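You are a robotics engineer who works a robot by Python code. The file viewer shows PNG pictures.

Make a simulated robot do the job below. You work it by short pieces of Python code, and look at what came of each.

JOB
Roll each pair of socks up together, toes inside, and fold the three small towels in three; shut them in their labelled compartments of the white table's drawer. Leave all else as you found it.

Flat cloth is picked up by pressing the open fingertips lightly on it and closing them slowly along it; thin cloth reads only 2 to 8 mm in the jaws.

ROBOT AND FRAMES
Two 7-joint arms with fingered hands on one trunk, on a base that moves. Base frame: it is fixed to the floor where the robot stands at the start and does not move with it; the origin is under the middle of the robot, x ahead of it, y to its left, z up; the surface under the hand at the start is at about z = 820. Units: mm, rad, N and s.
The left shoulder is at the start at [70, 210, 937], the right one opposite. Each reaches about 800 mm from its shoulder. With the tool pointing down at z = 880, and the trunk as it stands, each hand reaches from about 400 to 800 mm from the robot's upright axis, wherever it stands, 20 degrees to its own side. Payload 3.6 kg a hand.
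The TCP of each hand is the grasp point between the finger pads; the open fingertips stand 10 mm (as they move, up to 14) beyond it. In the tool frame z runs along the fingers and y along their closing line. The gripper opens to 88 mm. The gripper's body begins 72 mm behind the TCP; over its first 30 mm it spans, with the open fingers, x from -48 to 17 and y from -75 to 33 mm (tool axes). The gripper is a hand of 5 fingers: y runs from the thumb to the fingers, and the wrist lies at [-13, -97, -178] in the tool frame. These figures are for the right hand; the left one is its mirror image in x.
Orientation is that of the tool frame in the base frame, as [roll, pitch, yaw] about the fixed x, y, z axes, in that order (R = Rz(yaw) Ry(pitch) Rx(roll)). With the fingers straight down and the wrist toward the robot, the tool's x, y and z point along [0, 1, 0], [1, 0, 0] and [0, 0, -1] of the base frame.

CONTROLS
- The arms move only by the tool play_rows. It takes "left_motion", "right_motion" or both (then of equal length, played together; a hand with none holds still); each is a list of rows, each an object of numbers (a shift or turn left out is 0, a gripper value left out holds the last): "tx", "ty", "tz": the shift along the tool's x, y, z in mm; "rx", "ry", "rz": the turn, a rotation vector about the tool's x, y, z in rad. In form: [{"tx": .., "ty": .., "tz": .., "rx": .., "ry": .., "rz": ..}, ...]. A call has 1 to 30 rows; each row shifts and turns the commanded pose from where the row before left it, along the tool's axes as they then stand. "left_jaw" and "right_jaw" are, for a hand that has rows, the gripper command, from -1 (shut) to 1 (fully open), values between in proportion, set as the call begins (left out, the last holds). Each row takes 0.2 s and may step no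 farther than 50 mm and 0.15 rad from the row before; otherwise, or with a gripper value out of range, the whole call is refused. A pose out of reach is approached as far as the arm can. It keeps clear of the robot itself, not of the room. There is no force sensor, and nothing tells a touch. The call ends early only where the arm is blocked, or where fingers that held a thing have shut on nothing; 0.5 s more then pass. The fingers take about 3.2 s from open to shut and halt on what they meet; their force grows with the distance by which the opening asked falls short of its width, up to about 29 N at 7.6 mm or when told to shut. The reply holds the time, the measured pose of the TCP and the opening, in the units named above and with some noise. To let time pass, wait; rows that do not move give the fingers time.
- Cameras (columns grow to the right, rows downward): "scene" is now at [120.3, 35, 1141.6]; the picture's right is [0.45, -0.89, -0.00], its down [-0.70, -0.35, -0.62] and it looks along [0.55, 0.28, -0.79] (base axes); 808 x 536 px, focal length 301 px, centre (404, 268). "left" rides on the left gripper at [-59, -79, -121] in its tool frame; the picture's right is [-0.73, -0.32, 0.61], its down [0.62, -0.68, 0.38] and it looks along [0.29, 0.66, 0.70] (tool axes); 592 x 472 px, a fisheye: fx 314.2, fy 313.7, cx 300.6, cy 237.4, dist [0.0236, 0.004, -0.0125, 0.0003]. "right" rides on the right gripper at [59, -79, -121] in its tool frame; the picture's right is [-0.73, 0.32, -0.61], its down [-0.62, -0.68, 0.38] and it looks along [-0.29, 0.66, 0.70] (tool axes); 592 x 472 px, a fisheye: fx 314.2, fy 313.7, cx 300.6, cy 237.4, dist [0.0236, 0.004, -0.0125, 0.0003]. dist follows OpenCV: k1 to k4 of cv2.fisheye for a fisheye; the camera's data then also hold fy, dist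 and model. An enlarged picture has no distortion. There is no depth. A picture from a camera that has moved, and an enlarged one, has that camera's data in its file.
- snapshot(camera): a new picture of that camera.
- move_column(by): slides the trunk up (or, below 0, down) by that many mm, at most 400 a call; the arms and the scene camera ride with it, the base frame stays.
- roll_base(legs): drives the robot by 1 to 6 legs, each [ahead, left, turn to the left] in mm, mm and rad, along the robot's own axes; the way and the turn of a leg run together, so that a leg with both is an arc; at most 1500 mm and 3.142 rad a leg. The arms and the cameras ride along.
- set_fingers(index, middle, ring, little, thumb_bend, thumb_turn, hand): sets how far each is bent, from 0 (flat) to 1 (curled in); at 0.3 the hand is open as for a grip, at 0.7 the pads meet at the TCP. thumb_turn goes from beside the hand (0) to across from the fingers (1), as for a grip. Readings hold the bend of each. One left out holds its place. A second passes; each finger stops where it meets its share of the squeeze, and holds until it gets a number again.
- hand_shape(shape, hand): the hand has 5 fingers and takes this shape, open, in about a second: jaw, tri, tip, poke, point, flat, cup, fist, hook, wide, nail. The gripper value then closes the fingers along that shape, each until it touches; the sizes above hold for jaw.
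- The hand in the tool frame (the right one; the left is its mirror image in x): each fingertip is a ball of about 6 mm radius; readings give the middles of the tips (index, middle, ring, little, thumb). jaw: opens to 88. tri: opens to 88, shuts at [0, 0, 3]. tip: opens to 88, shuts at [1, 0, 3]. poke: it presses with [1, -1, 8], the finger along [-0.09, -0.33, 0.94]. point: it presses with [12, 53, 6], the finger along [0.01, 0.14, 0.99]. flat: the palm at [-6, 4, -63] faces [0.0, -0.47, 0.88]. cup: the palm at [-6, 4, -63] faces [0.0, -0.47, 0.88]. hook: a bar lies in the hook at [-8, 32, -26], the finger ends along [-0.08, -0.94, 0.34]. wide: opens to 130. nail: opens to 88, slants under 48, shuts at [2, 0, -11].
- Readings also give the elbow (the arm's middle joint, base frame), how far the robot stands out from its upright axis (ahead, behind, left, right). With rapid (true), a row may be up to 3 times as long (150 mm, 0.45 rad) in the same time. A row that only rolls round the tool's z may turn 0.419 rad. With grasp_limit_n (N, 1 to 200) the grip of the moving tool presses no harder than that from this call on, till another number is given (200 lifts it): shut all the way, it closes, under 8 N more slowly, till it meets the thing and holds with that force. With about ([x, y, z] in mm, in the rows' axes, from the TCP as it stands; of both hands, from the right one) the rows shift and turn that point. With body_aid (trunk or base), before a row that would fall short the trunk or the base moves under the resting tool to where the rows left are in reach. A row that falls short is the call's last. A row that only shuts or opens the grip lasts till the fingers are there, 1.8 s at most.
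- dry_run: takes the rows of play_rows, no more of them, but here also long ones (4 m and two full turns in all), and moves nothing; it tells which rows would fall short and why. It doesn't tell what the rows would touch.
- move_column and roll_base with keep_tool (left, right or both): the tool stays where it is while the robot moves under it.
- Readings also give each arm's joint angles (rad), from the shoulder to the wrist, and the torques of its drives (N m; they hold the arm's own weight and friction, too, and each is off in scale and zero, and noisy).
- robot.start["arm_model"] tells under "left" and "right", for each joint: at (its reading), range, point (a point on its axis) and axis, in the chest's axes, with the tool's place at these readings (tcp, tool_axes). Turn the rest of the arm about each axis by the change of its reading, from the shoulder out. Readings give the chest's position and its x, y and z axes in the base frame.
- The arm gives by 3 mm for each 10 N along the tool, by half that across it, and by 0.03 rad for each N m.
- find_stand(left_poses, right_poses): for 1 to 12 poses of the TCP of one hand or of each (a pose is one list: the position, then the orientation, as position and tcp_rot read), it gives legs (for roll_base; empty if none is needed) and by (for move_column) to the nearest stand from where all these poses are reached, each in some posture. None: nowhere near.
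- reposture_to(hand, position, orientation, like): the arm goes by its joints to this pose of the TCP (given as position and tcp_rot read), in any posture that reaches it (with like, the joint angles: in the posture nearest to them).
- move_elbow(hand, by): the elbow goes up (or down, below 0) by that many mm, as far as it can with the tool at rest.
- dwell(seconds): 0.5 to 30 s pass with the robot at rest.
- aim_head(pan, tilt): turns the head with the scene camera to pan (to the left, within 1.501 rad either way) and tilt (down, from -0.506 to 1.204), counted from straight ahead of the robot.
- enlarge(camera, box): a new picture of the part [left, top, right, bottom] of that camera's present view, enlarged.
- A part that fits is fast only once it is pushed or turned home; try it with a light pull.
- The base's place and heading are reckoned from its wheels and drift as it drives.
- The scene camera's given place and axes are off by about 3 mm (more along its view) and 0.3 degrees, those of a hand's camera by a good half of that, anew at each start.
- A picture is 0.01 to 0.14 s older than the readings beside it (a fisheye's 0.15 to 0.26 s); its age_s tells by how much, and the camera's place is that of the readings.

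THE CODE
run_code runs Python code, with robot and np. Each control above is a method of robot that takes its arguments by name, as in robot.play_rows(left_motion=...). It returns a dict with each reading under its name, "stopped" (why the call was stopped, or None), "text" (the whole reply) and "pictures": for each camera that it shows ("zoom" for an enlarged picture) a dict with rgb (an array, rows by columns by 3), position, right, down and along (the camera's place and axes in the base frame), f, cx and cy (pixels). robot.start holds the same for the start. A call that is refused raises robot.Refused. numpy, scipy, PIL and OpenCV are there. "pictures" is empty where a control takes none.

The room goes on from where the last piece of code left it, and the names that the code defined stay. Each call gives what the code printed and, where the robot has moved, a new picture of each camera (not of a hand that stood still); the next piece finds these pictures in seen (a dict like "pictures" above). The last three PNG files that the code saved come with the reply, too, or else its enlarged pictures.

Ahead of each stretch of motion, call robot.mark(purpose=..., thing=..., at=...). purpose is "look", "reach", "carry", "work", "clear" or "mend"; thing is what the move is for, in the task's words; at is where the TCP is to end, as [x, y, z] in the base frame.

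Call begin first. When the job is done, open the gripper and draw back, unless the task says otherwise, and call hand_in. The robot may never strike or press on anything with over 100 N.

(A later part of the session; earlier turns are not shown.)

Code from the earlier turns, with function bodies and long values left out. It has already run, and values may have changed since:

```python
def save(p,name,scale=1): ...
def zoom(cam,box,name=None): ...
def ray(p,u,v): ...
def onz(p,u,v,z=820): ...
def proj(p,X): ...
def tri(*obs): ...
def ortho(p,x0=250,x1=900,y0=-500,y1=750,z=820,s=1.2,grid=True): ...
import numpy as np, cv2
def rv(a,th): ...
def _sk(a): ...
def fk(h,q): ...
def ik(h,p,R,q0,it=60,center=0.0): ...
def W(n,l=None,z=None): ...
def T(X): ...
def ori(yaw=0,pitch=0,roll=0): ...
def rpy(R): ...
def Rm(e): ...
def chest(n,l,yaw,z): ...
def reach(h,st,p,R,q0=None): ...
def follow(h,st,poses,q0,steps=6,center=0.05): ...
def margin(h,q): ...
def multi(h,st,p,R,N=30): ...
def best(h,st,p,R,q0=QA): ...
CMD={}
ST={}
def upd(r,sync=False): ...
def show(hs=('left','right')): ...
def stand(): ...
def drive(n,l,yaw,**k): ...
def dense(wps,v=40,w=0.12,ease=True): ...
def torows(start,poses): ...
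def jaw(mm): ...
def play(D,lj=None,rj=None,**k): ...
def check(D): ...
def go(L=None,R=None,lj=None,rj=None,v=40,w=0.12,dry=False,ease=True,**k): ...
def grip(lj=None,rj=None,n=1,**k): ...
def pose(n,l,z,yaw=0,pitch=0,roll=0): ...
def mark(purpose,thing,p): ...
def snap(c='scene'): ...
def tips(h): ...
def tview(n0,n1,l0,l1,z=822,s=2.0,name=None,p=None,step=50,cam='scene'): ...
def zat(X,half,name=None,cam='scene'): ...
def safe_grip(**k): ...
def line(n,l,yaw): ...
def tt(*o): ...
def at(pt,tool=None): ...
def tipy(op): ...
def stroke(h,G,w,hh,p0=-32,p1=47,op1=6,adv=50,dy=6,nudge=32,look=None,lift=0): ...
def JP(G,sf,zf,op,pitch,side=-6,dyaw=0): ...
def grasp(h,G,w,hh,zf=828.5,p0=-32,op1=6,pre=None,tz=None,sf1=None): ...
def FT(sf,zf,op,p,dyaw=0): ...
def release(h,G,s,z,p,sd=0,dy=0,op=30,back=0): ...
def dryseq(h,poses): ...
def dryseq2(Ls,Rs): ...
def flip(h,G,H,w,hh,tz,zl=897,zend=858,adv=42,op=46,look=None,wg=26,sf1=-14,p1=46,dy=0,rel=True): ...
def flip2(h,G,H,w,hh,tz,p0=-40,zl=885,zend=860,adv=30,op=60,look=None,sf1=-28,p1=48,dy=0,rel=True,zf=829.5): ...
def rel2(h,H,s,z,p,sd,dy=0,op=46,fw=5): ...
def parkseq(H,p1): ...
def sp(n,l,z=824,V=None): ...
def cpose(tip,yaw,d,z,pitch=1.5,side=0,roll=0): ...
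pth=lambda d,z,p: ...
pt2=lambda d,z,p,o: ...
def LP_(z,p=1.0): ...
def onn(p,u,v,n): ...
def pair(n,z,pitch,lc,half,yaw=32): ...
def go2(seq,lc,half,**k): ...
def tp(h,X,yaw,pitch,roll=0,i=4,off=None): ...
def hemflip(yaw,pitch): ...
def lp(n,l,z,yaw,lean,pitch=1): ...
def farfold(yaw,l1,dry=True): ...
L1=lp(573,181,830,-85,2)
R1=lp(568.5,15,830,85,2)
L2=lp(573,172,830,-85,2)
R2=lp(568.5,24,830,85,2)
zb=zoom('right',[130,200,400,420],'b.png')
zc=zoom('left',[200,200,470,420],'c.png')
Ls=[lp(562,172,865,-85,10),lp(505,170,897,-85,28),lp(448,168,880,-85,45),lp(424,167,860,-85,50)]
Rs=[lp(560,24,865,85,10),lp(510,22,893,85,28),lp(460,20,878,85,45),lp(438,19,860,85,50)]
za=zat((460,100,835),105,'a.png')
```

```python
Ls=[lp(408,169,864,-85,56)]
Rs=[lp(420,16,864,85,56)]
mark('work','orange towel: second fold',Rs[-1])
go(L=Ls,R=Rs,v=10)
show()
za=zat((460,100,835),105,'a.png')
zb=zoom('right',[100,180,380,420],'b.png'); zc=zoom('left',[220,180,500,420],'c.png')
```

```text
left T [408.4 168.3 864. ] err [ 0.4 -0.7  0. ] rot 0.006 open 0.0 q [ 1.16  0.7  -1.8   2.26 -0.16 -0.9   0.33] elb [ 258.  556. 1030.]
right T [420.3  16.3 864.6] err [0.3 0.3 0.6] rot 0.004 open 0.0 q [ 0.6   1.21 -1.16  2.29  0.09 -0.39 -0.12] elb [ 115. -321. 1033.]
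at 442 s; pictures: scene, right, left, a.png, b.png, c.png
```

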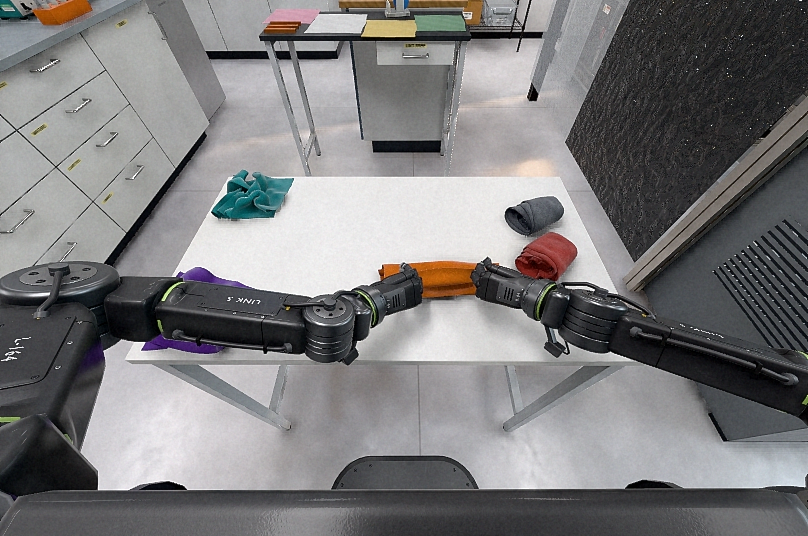

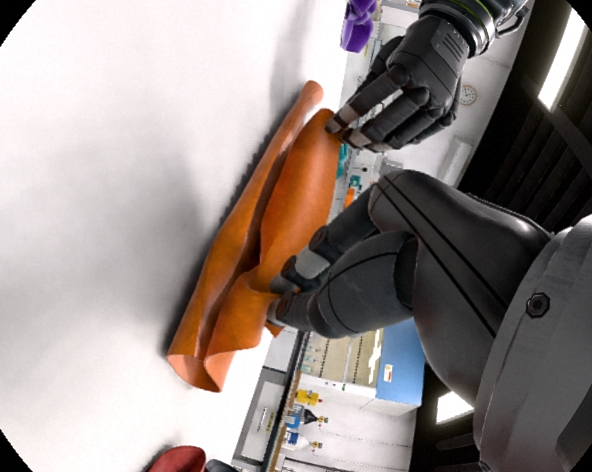

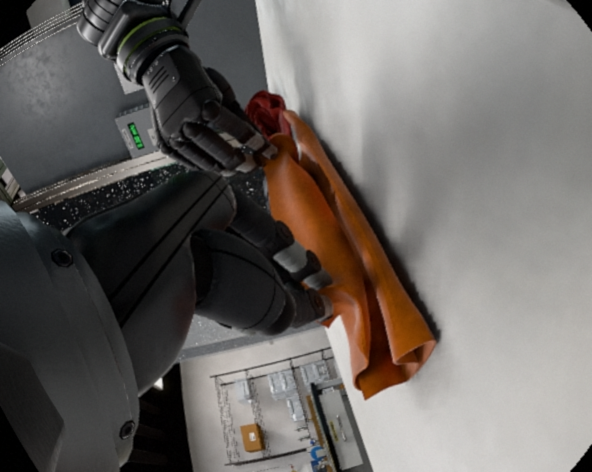

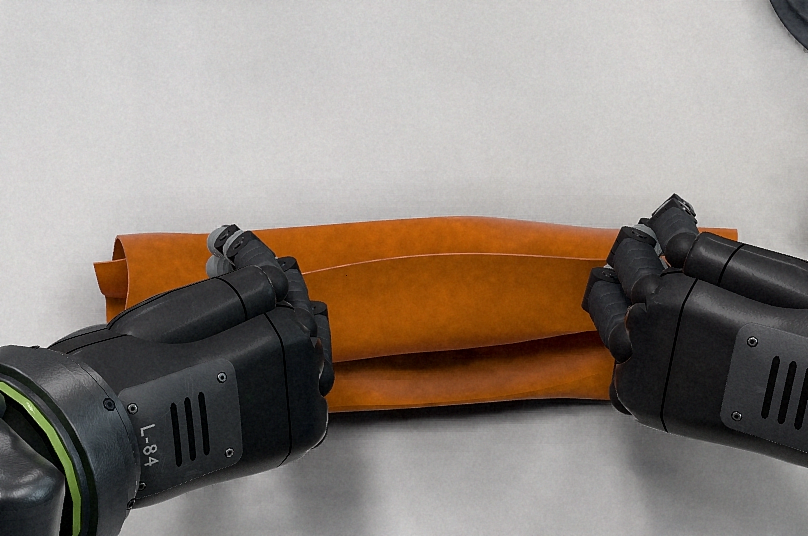

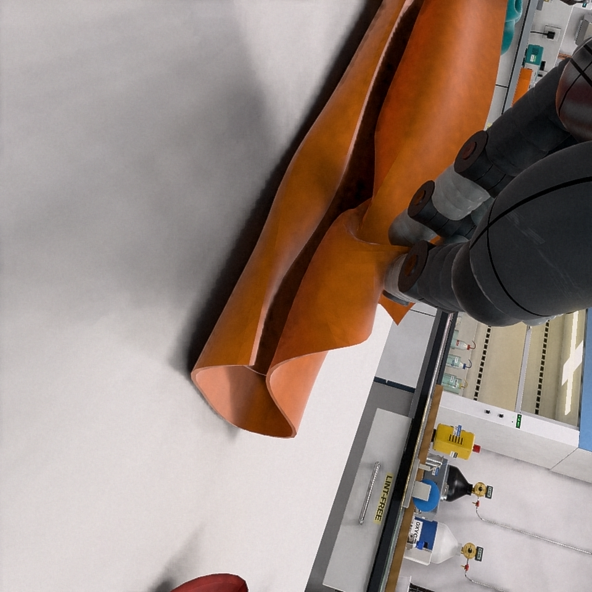

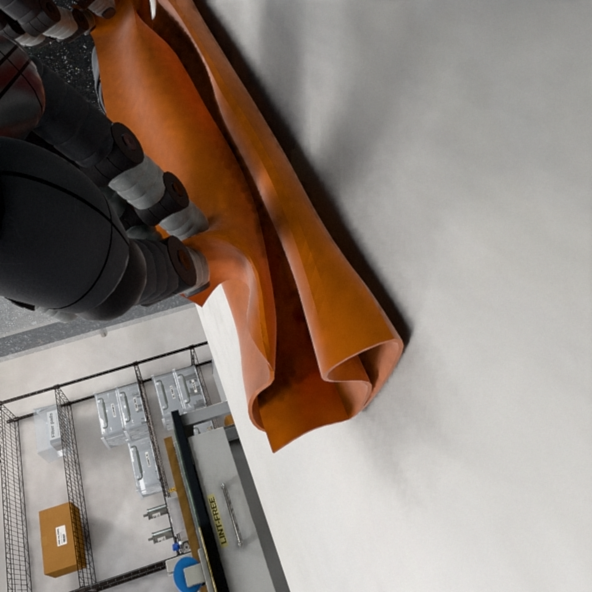

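```python
Ls=[lp(422,170,884,-85,58)]
Rs=[lp(436,16,884,85,58)]
mark('work','orange towel: second fold',Rs[-1])
go(L=Ls,R=Rs,v=12)
za=zat((460,100,835),105,'a.png')
zb=zoom('right',[100,180,380,420],'b.png'); zc=zoom('left',[220,180,500,420],'c.png')
```

```text
at 443 s; pictures: scene, right, left, a.png, b.png, c.png
```

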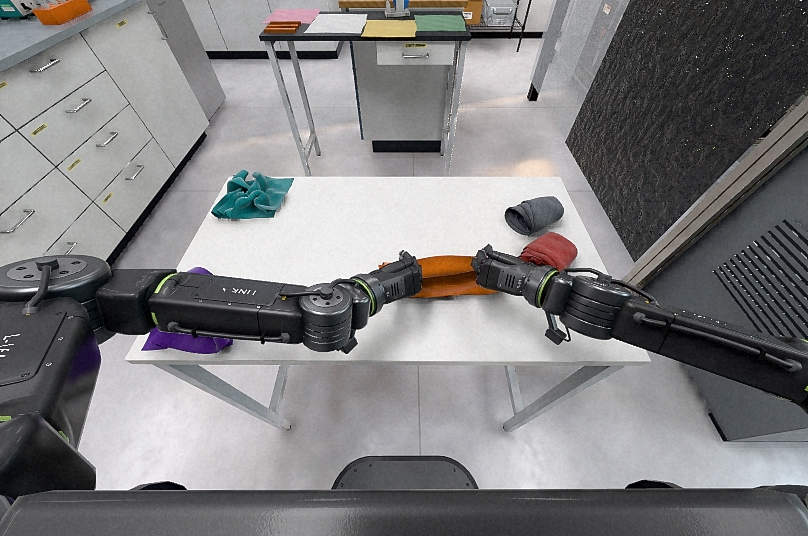

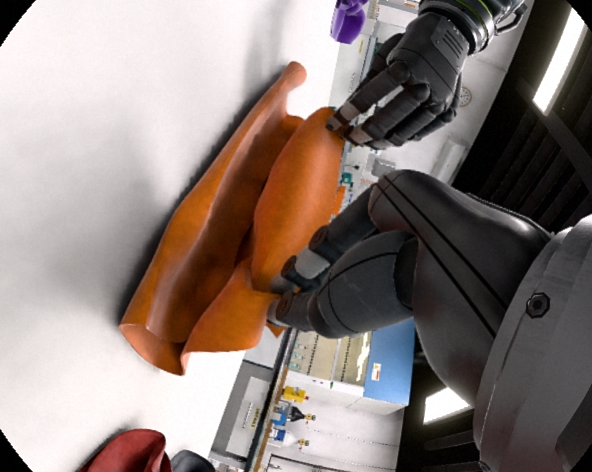

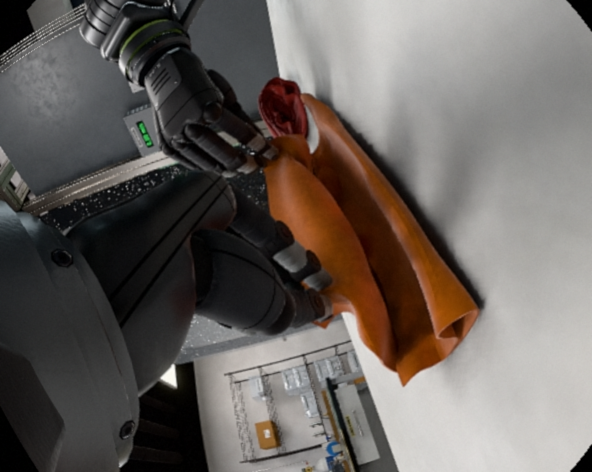

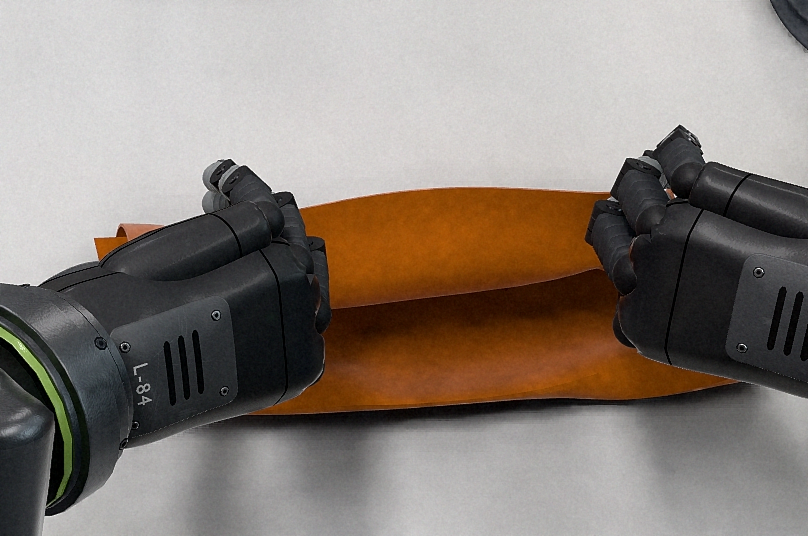

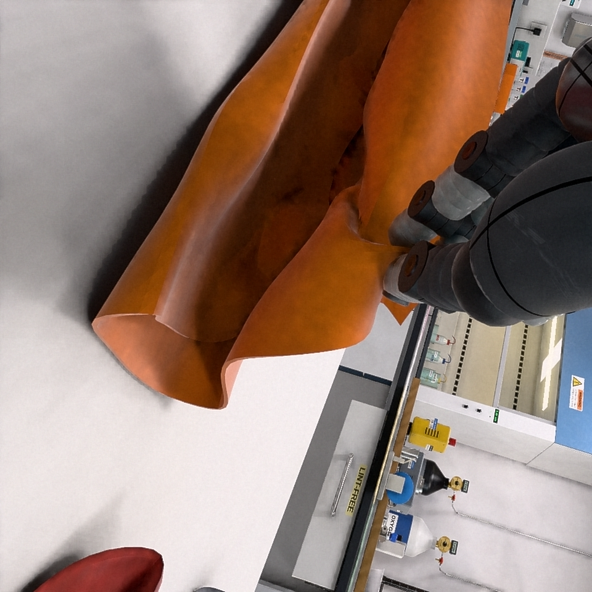

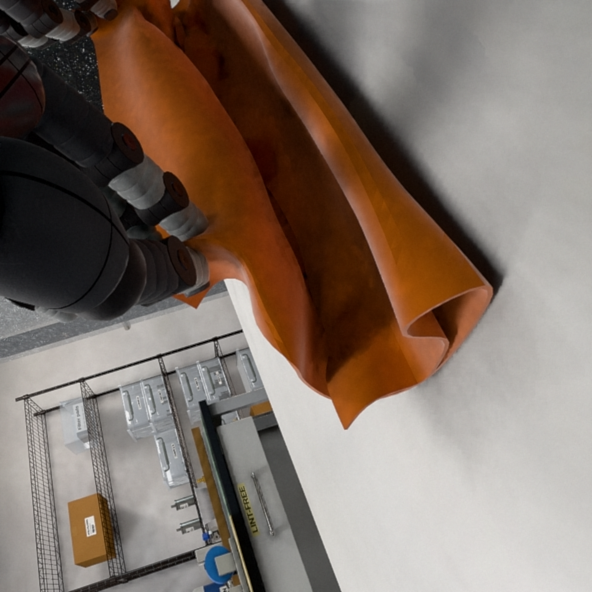

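```python
Ls=[lp(412,171,877,-85,73)]
Rs=[lp(425,15,877,85,73)]
if go(L=Ls,R=Rs,v=12,dry=True):
    mark('work','orange towel: second fold',Rs[-1])
    go(L=Ls,R=Rs,v=12,w=0.08)
show()
for h,x in(('left',-59),('right',59)): print(T(CMD[h][0]+CMD[h][1]@[x,-79,-121]))
za=zat((460,100,835),105,'a.png')
zb=zoom('right',[100,180,380,420],'b.png'); zc=zoom('left',[220,180,500,420],'c.png')
```

```text
3 rows ok
left T [412.2 170.2 877.6] err [ 0.2 -0.8  0.6] rot 0.004 open 0.0 q [ 1.03  0.71 -1.81  2.24 -0.6  -0.95  0.34] elb [ 241.  556. 1003.]
right T [424.6  15.2 877.8] err [-0.4  0.2  0.8] rot 0.007 open 0.0 q [ 0.19  1.13 -0.83  2.26 -0.55 -0.3   0.13] elb [  79. -311.  993.]
[278.37 246.65 849.  ]
[291.37 -60.65 849.  ]
at 445 s; pictures: scene, right, left, a.png, b.png, c.png
```

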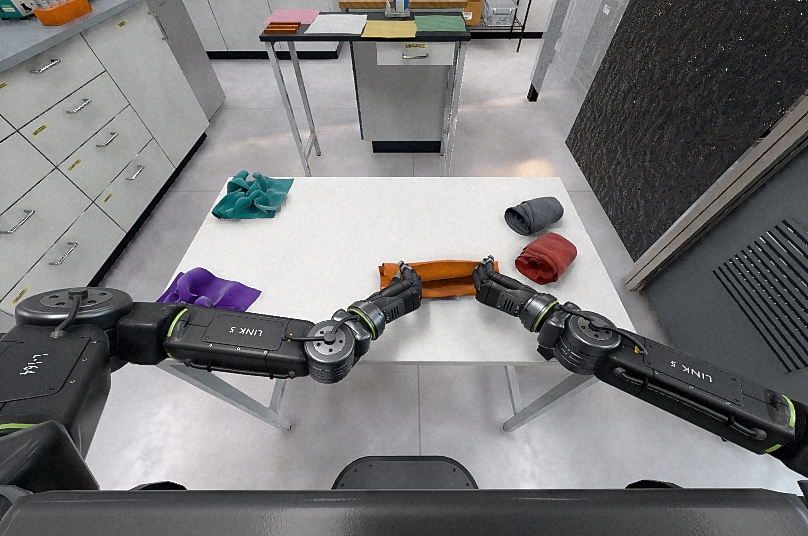

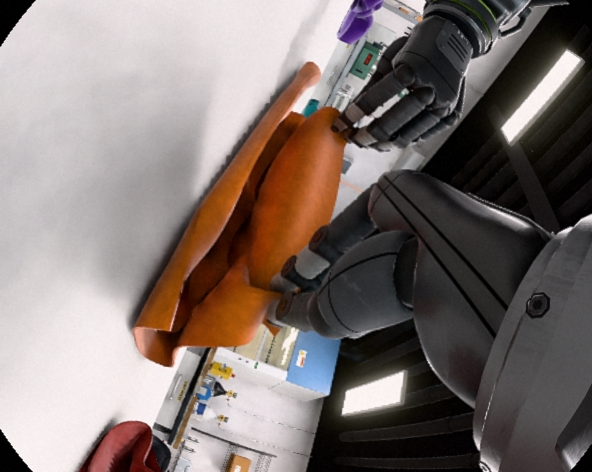

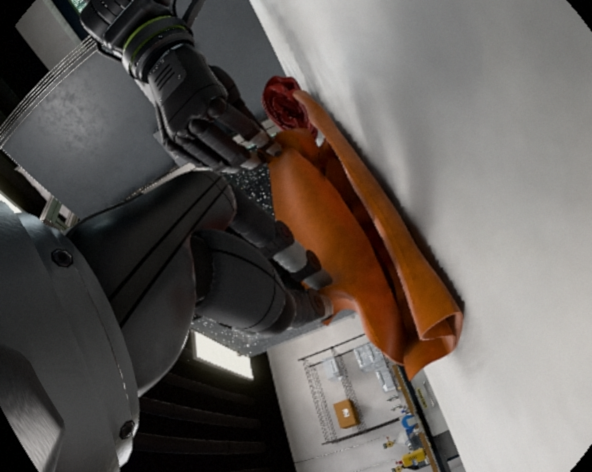

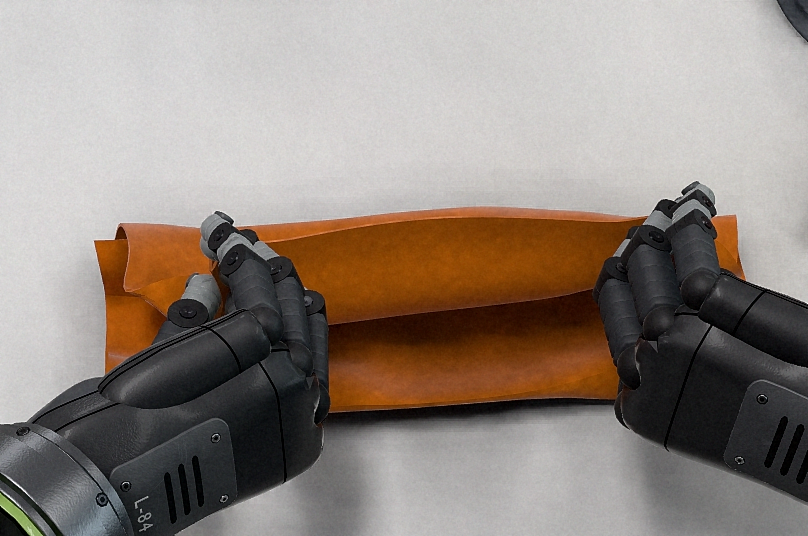

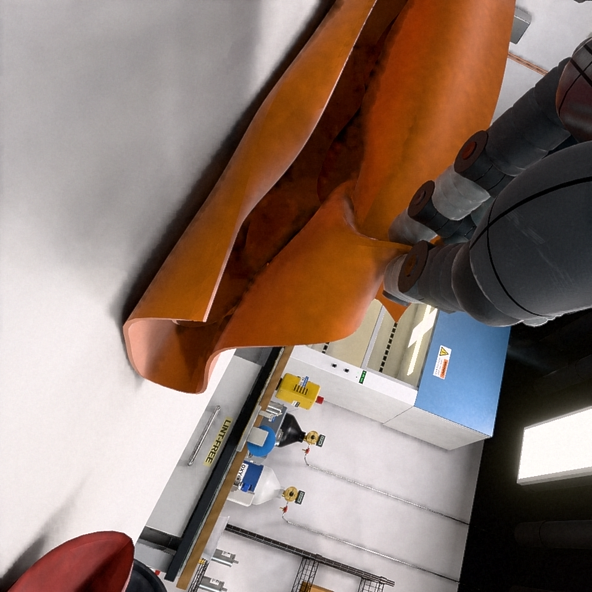

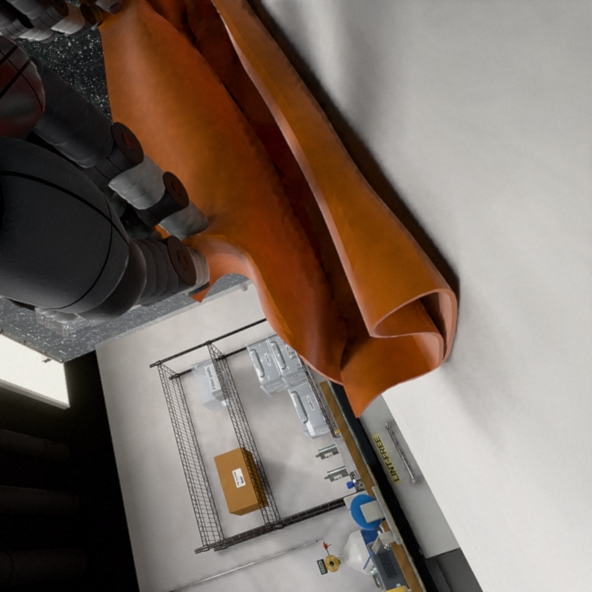

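```python
Ls=[lp(400,176,880,-85,72),lp(385,195,905,-85,55),lp(400,225,930,-80,30)]
Rs=[lp(413,10,880,85,72),lp(398,-10,905,85,55),lp(410,-40,930,80,30)]
mark('clear','orange towel',Rs[-1])
safe_grip(lj=42,rj=42,n=2)
go(L=Ls,R=Rs,v=[10,25,30])
show()
za=zat((460,100,835),105,'a.png')
tv=tview(340,640,-70,270,s=2.3,name='t.png',step=25)
```

```text
left T [400.  224.3 930. ] err [-0.  -0.7  0. ] rot 0.005 open 41.4 q [ 1.56  0.92 -1.78  2.34  0.78 -0.71  0.19] elb [ 236.  606. 1129.]
right T [409.2 -40.2 930.3] err [-0.8 -0.2  0.3] rot 0.004 open 40.9 q [ 1.04  1.4  -1.2   2.27  1.46 -0.61 -0.75] elb [ 103. -341. 1106.]
at 448 s; pictures: scene, right, left, a.png, t.png
```

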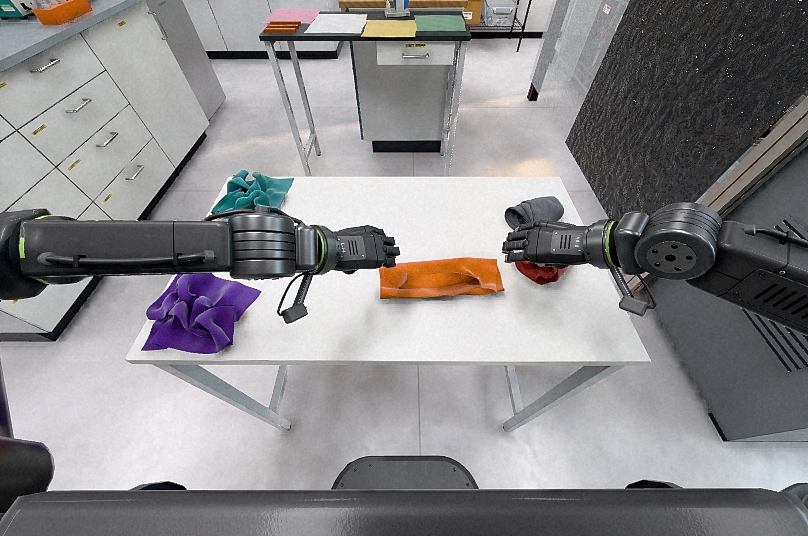

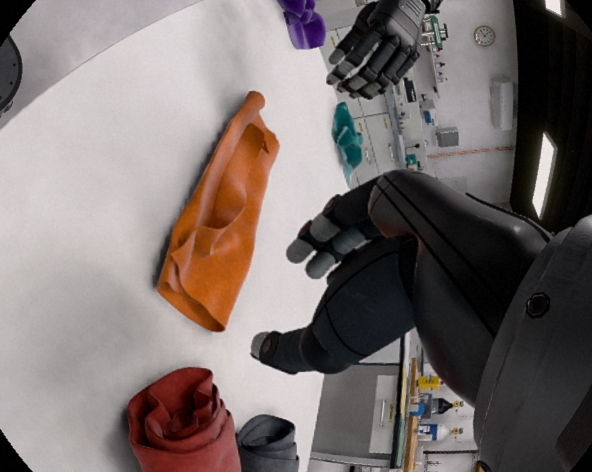

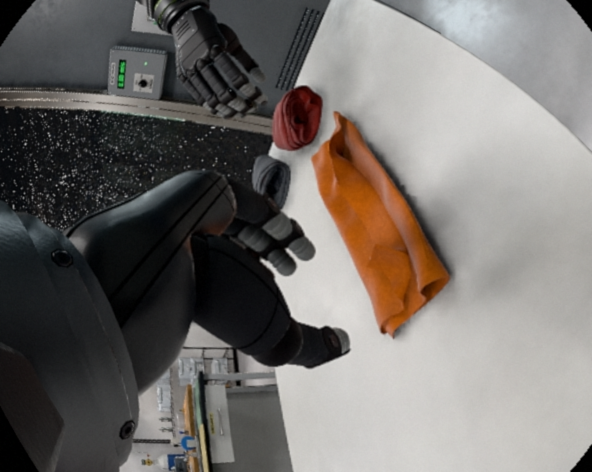

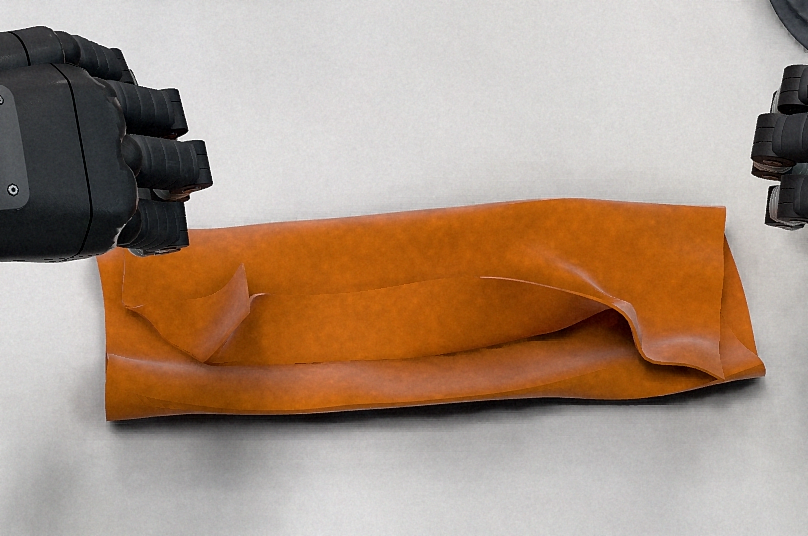

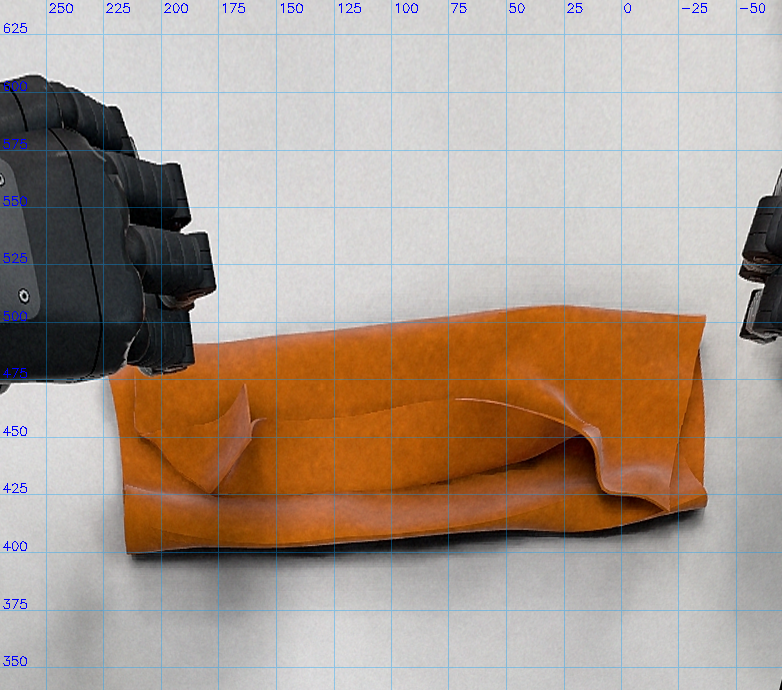

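```python
zb=zoom('right',[110,80,340,345],'b.png'); zc=zoom('left',[280,100,490,345],'c.png')
save(za,'a.png')
```

```text
at 448 s; pictures: b.png, c.png, a.png
```

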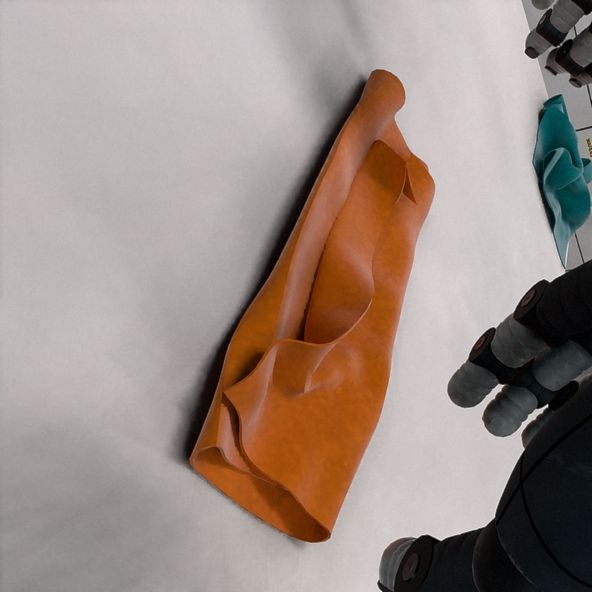

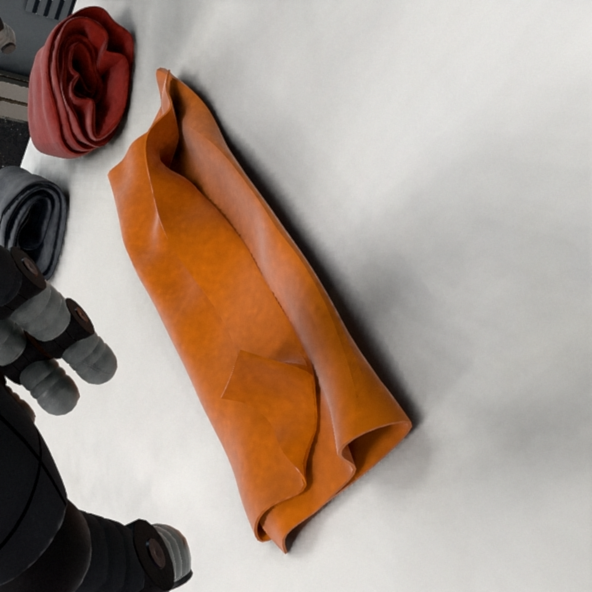

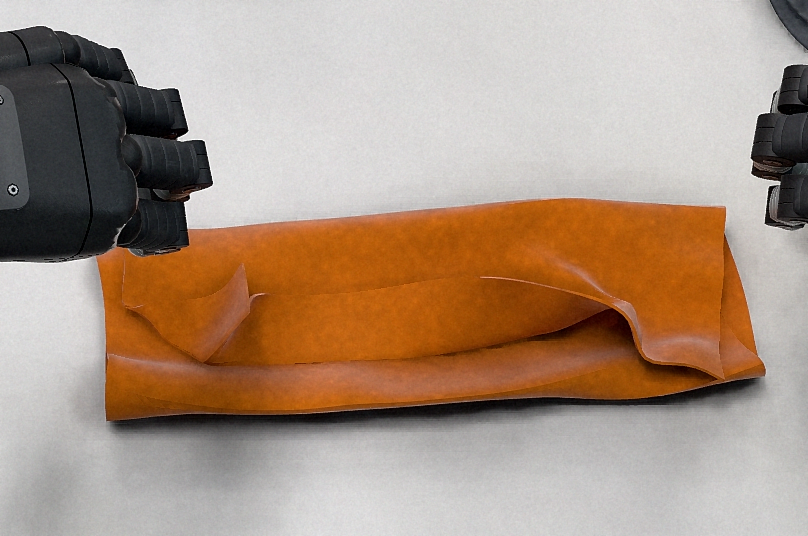

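```python
P={'tip':((245,263),(417,204),(222,398)),'foldL':((205,362),(378,141),(313,374)),'cornerR':((724,379),(223,394),(158,69)),'c2R':((725,208),(330,535),(109,175))}
for k,(a,b,c) in P.items():
    print(k,tt((za,*a),(zb,*b),(zc,*c)))
print('ear2',tt((za,250,297),(zc,240,351)))
print('side',tt((za,124,307),(zc,306,486)))
print('loopL',tt((za,108,354),(zc,340,455)))
# edge curve: match polylines between views
def polyrays(p,uv,n=200):
    uv=np.array(uv,float); d=np.r_[0,np.cumsum(np.linalg.norm(np.diff(uv,axis=0),axis=1))]; s=np.linspace(0,d[-1],n)
    return np.c_[np.interp(s,d,uv[:,0]),np.interp(s,d,uv[:,1])]
def oncurve(pa,ua,pb,poly,zs=np.arange(822,880,0.5)):
    C=polyrays(pb,poly); best=[]
    for z in zs:
        X=onz(pa,ua[0],ua[1],z); uv=proj(pb,X); best.append((np.linalg.norm(C-uv,axis=1).min(),T(X).round(1)))
    return min(best,key=lambda x:x[0])
edgeB=[(405,180),(390,215),(375,255),(373,275),(373,295),(360,318),(340,338),(322,344),(300,340),(282,339),(270,352),(250,375),(223,394)]
for ua in [(300,293),(400,285),(485,277),(520,281),(560,289),(600,300),(625,315),(645,358),(690,366)]:
    print(ua,oncurve(za,ua,zb,edgeB))
foldB=[(378,141),(355,180),(335,225),(318,268),(307,310),(304,340)]
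for ua in [(300,363),(400,358),(480,348),(540,334)]: print('fold',ua,oncurve(za,ua,zb,foldB))
```

```text
tip (array([454.9, 164.2, 842.6]), [2.8, 2.0, 1.1])
foldL (array([417.4, 178.7, 830.9]), [2.0, 1.2, 0.9])
cornerR (array([404.1, -13.2, 842.7]), [0.6, 4.7, 4.1])
c2R (array([487. , -28.5, 836.7]), [3.0, 2.7, 0.5])
ear2 (array([433.8, 160. , 847.7]), [3.4, 3.4])
side (array([446.6, 209.6, 827. ]), [1.0, 1.0])
loopL (array([416.8, 213.8, 838.3]), [1.3, 1.3])
(300, 293) (np.float64(1.8580725766798583), array([458.3, 140.6, 822. ]))
(400, 285) (np.float64(0.11027054825272473), array([456.2, 101.6, 830.5]))
(485, 277) (np.float64(8.386896324136172), array([454.3,  69.4, 838.5]))
(520, 281) (np.float64(10.478144072897777), array([444.7,  58.3, 849. ]))
(560, 289) (np.float64(10.176640879345433), array([433.4,  46.2, 859.5]))
(600, 300) (np.float64(7.1606762931597), array([421.6,  34.8, 869. ]))
(625, 315) (np.float64(0.2190266589509737), array([416.1,  26.3, 867.5]))
(645, 358) (np.float64(0.2965871901301089), array([408.5,  16.9, 851. ]))
(690, 366) (np.float64(0.2867231824755559), array([396.9,   5.3, 863.5]))
fold (300, 363) (np.float64(4.839666320293815), array([425.1, 141.4, 822. ]))
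fold (400, 358) (np.float64(5.013040024077065), array([427.4, 102.7, 822. ]))
fold (480, 348) (np.float64(5.250368875794952), array([432.1,  71.3, 822. ]))
fold (540, 334) (np.float64(2.642928066675448), array([438.8,  47.3, 822. ]))
at 448 s; pictures: none, as the robot has not moved
```

```python
def tq(h,X,yaw,lean,pitch,i=4):
    R=lp(0,0,0,yaw,lean,pitch)[1]; o=np.array(ST[h+'_fingertips'][i]); return (W(X)-R@o,R)
Xs=[(448,12,885),(446,24,847),(441,55,839),(433,100,837),(428,140,837),(424,175,839),(420,205,844),(418,225,865)]
Rs=[tq('right',X,75,15,25) for X in Xs]
Lh=pose(440,420,990,-45,5)
Ls=[pose(420,310,965,-62,5,15),pose(430,370,980,-52,5,6)]+[Lh]*6
go(L=Ls,R=Rs,v=[30,20,14,14,14,14,14,18],dry=True)
mark('mend','orange towel: turned-back hem',Rs[3])
go(L=Ls[:4],R=Rs[:4],v=[30,20,14,14])
show()
za=zat((450,100,835),105,'a.png')
zb=zoom('right',[130,200,400,420],'b.png')
```

```text
25 rows ok
left T [440.2 420.2 990.3] err [0.2 0.2 0.3] rot 0.002 open 40.9 q [ 1.74  1.35 -1.69  2.04  1.71 -0.87 -0.12] elb [ 124.  670. 1150.]
right T [435.7 124.  853.3] err [-0.   0.5  1. ] rot 0.003 open 40.9 q [ 0.97  0.92 -1.4   1.95  1.64 -0.28 -0.84] elb [ 205. -269. 1022.]
at 453 s; pictures: scene, right, left, a.png, b.png
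```

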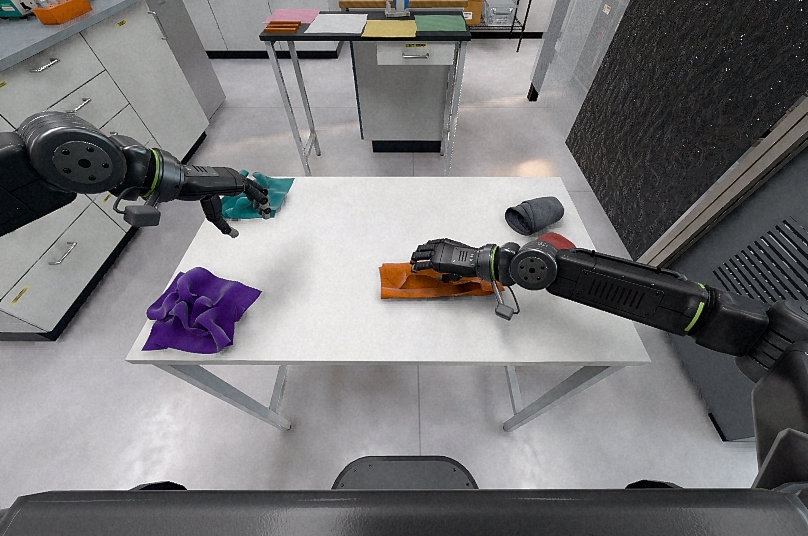

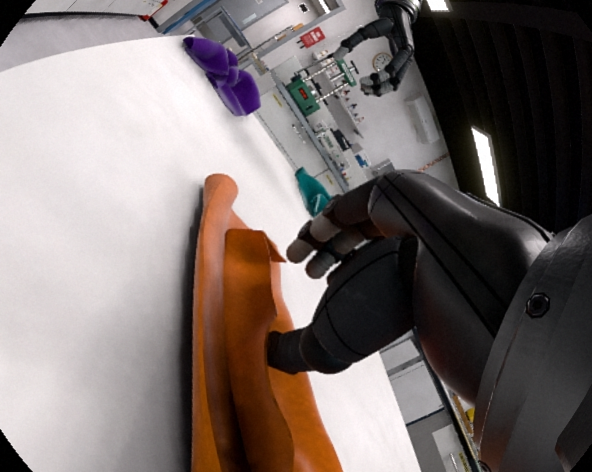

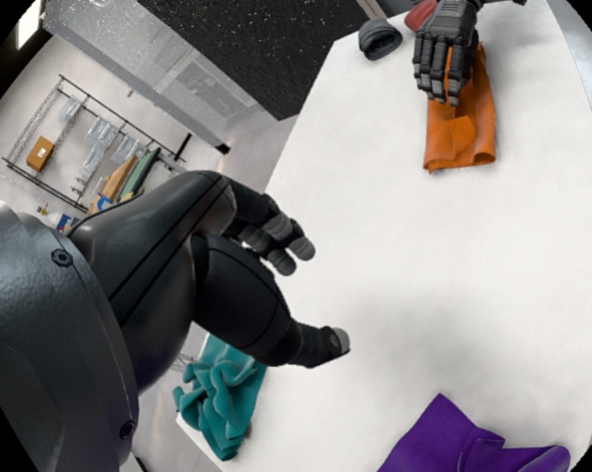

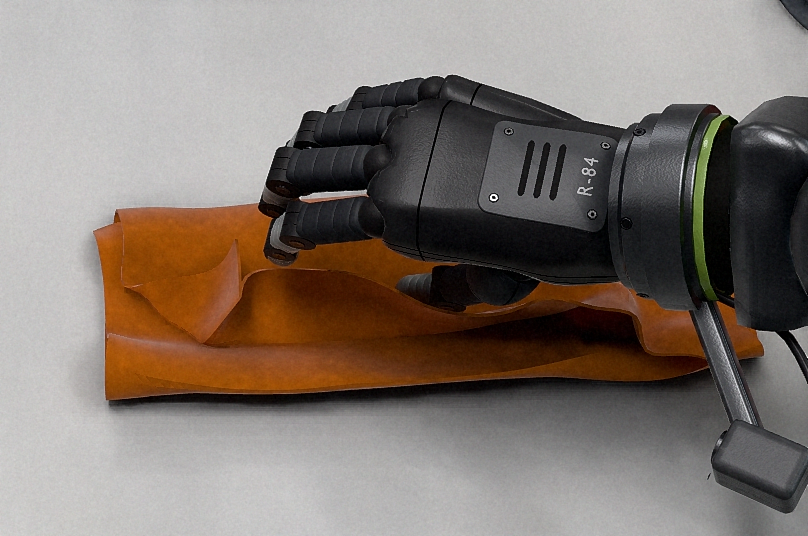

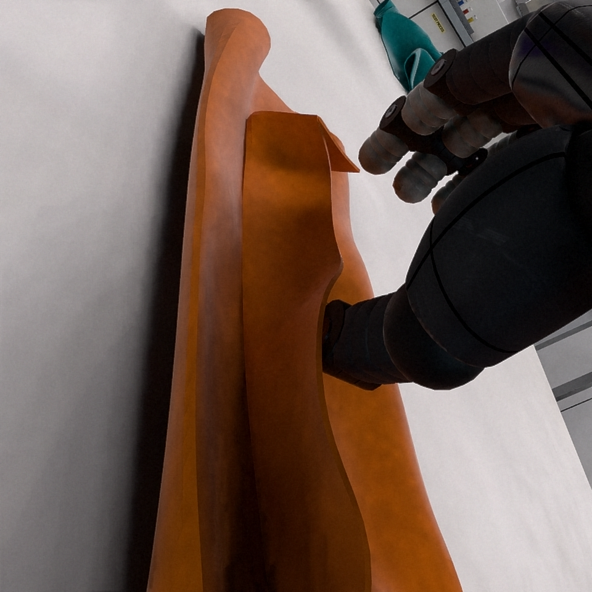

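```python
Xs=[(425,130,840),(418,158,843),(411,183,847),(403,205,850),(398,222,862)]
Rs=[tq('right',X,75,15,25) for X in Xs]
mark('mend','orange towel: turned-back hem',Rs[-1])
go(R=Rs,v=13)
za=zat((450,100,835),105,'a.png')
```

```text
at 456 s; pictures: scene, right, a.png
```

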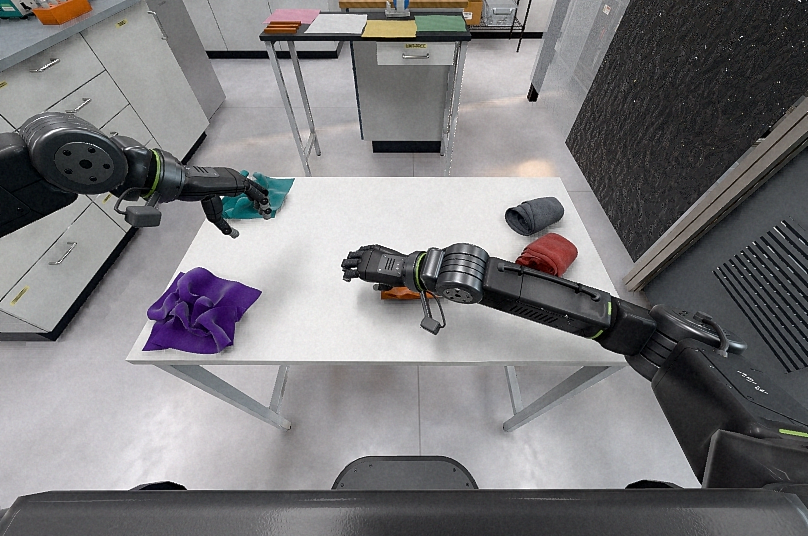

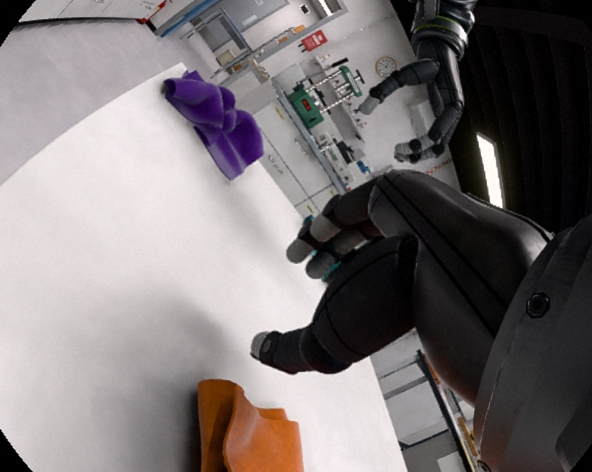

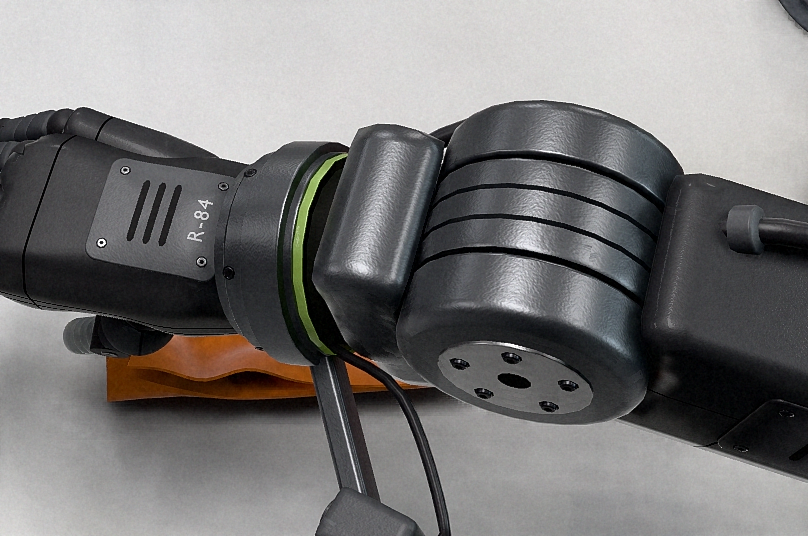

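```python
zc=zoom('left',[370,20,550,200],'c.png')
zb=zoom('right',[150,330,350,470],'b.png')
```

```text
at 456 s; pictures: c.png, b.png
```

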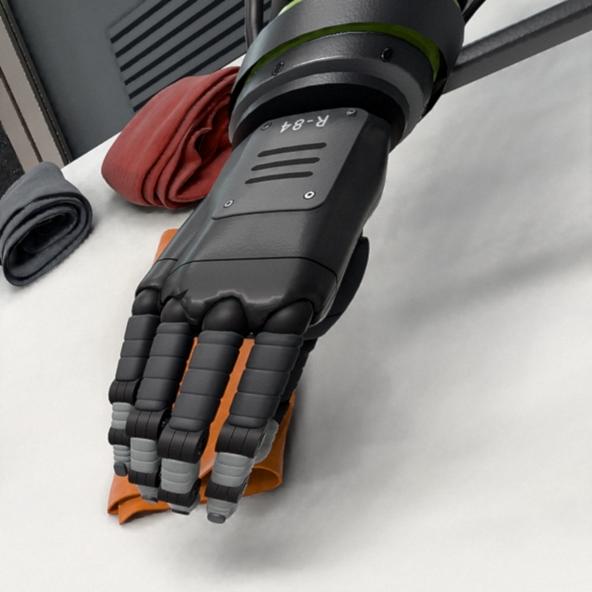

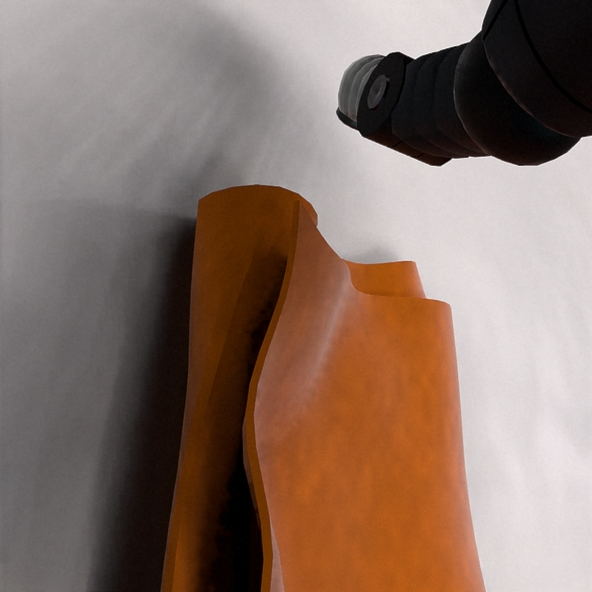

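```python
z1=zat((380,560,830),125,'a.png')
z2=zat((715,565,830),110,'b.png')
tv=tview(250,520,420,700,s=2.8,name='t.png',step=25)
```

```text
at 456 s; pictures: a.png, b.png, t.png
```

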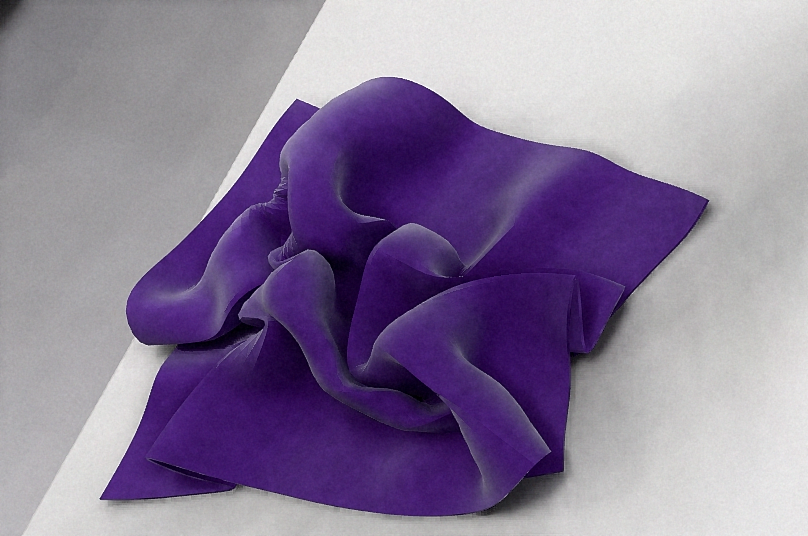

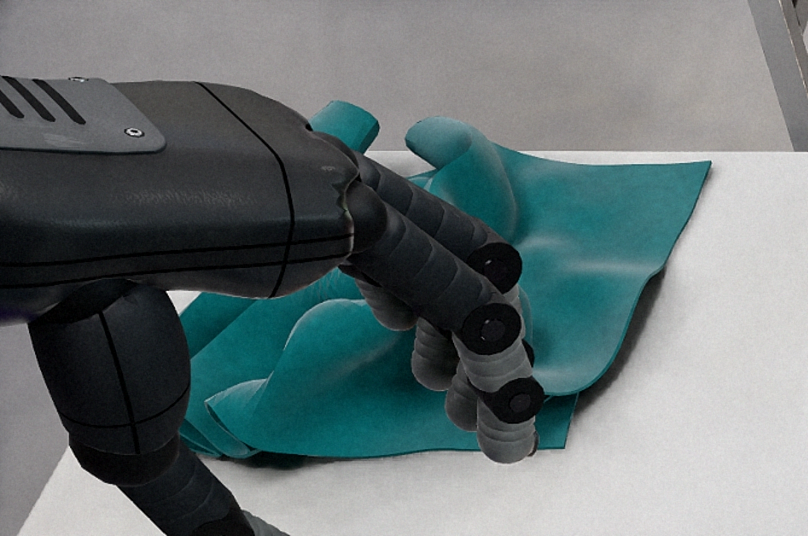

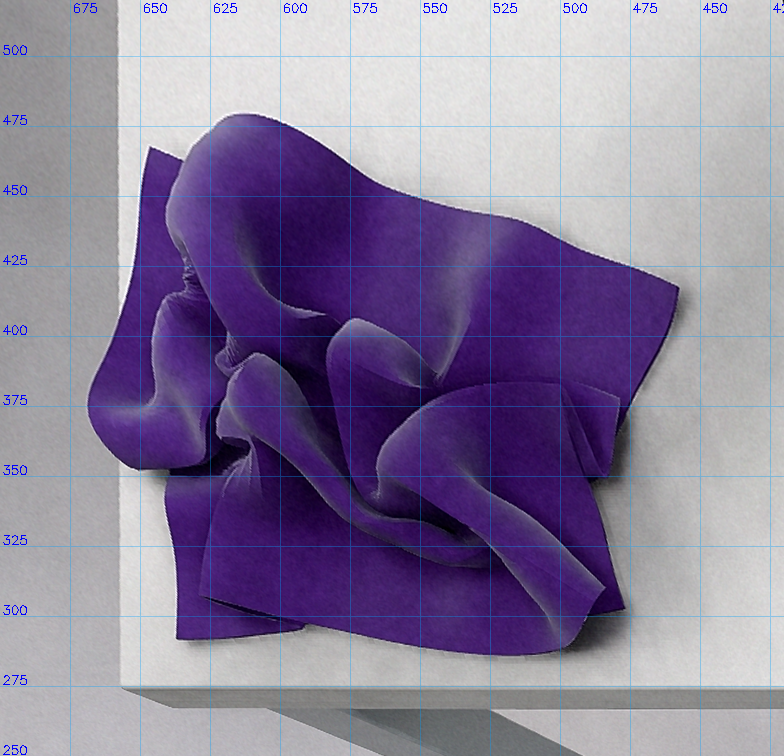

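```python
Rh=lp(405,150,950,71,5)
mark('reach','purple towel: far right corner',W(405,462,950))
go(R=Rh,v=35)
drive(-42,480,0)
show(); print(stand())
tv=tview(340,640,-70,270,s=2.3,name='t.png',step=25)
z1=zat((380,560,830),125,'a.png')
```

```text
left T [437.  728.9 989.9] err [0. 0. 0.] rot 0.000 open 40.9 q [ 1.74  1.35 -1.69  2.04  1.7  -0.87 -0.12] elb [ 121.  979. 1151.]
right T [401.7 459.2 950.8] err [0. 0. 0.] rot 0.000 open 40.9 q [ 1.18  0.69 -1.16  2.1   1.24 -1.16  0.07] elb [ 267.   92. 1051.]
(np.float64(-40.58961266956498), np.float64(477.0143533934117), np.float64(0.41252961249419184), 1137.2)
at 461 s; pictures: scene, right, left, t.png, a.png
```

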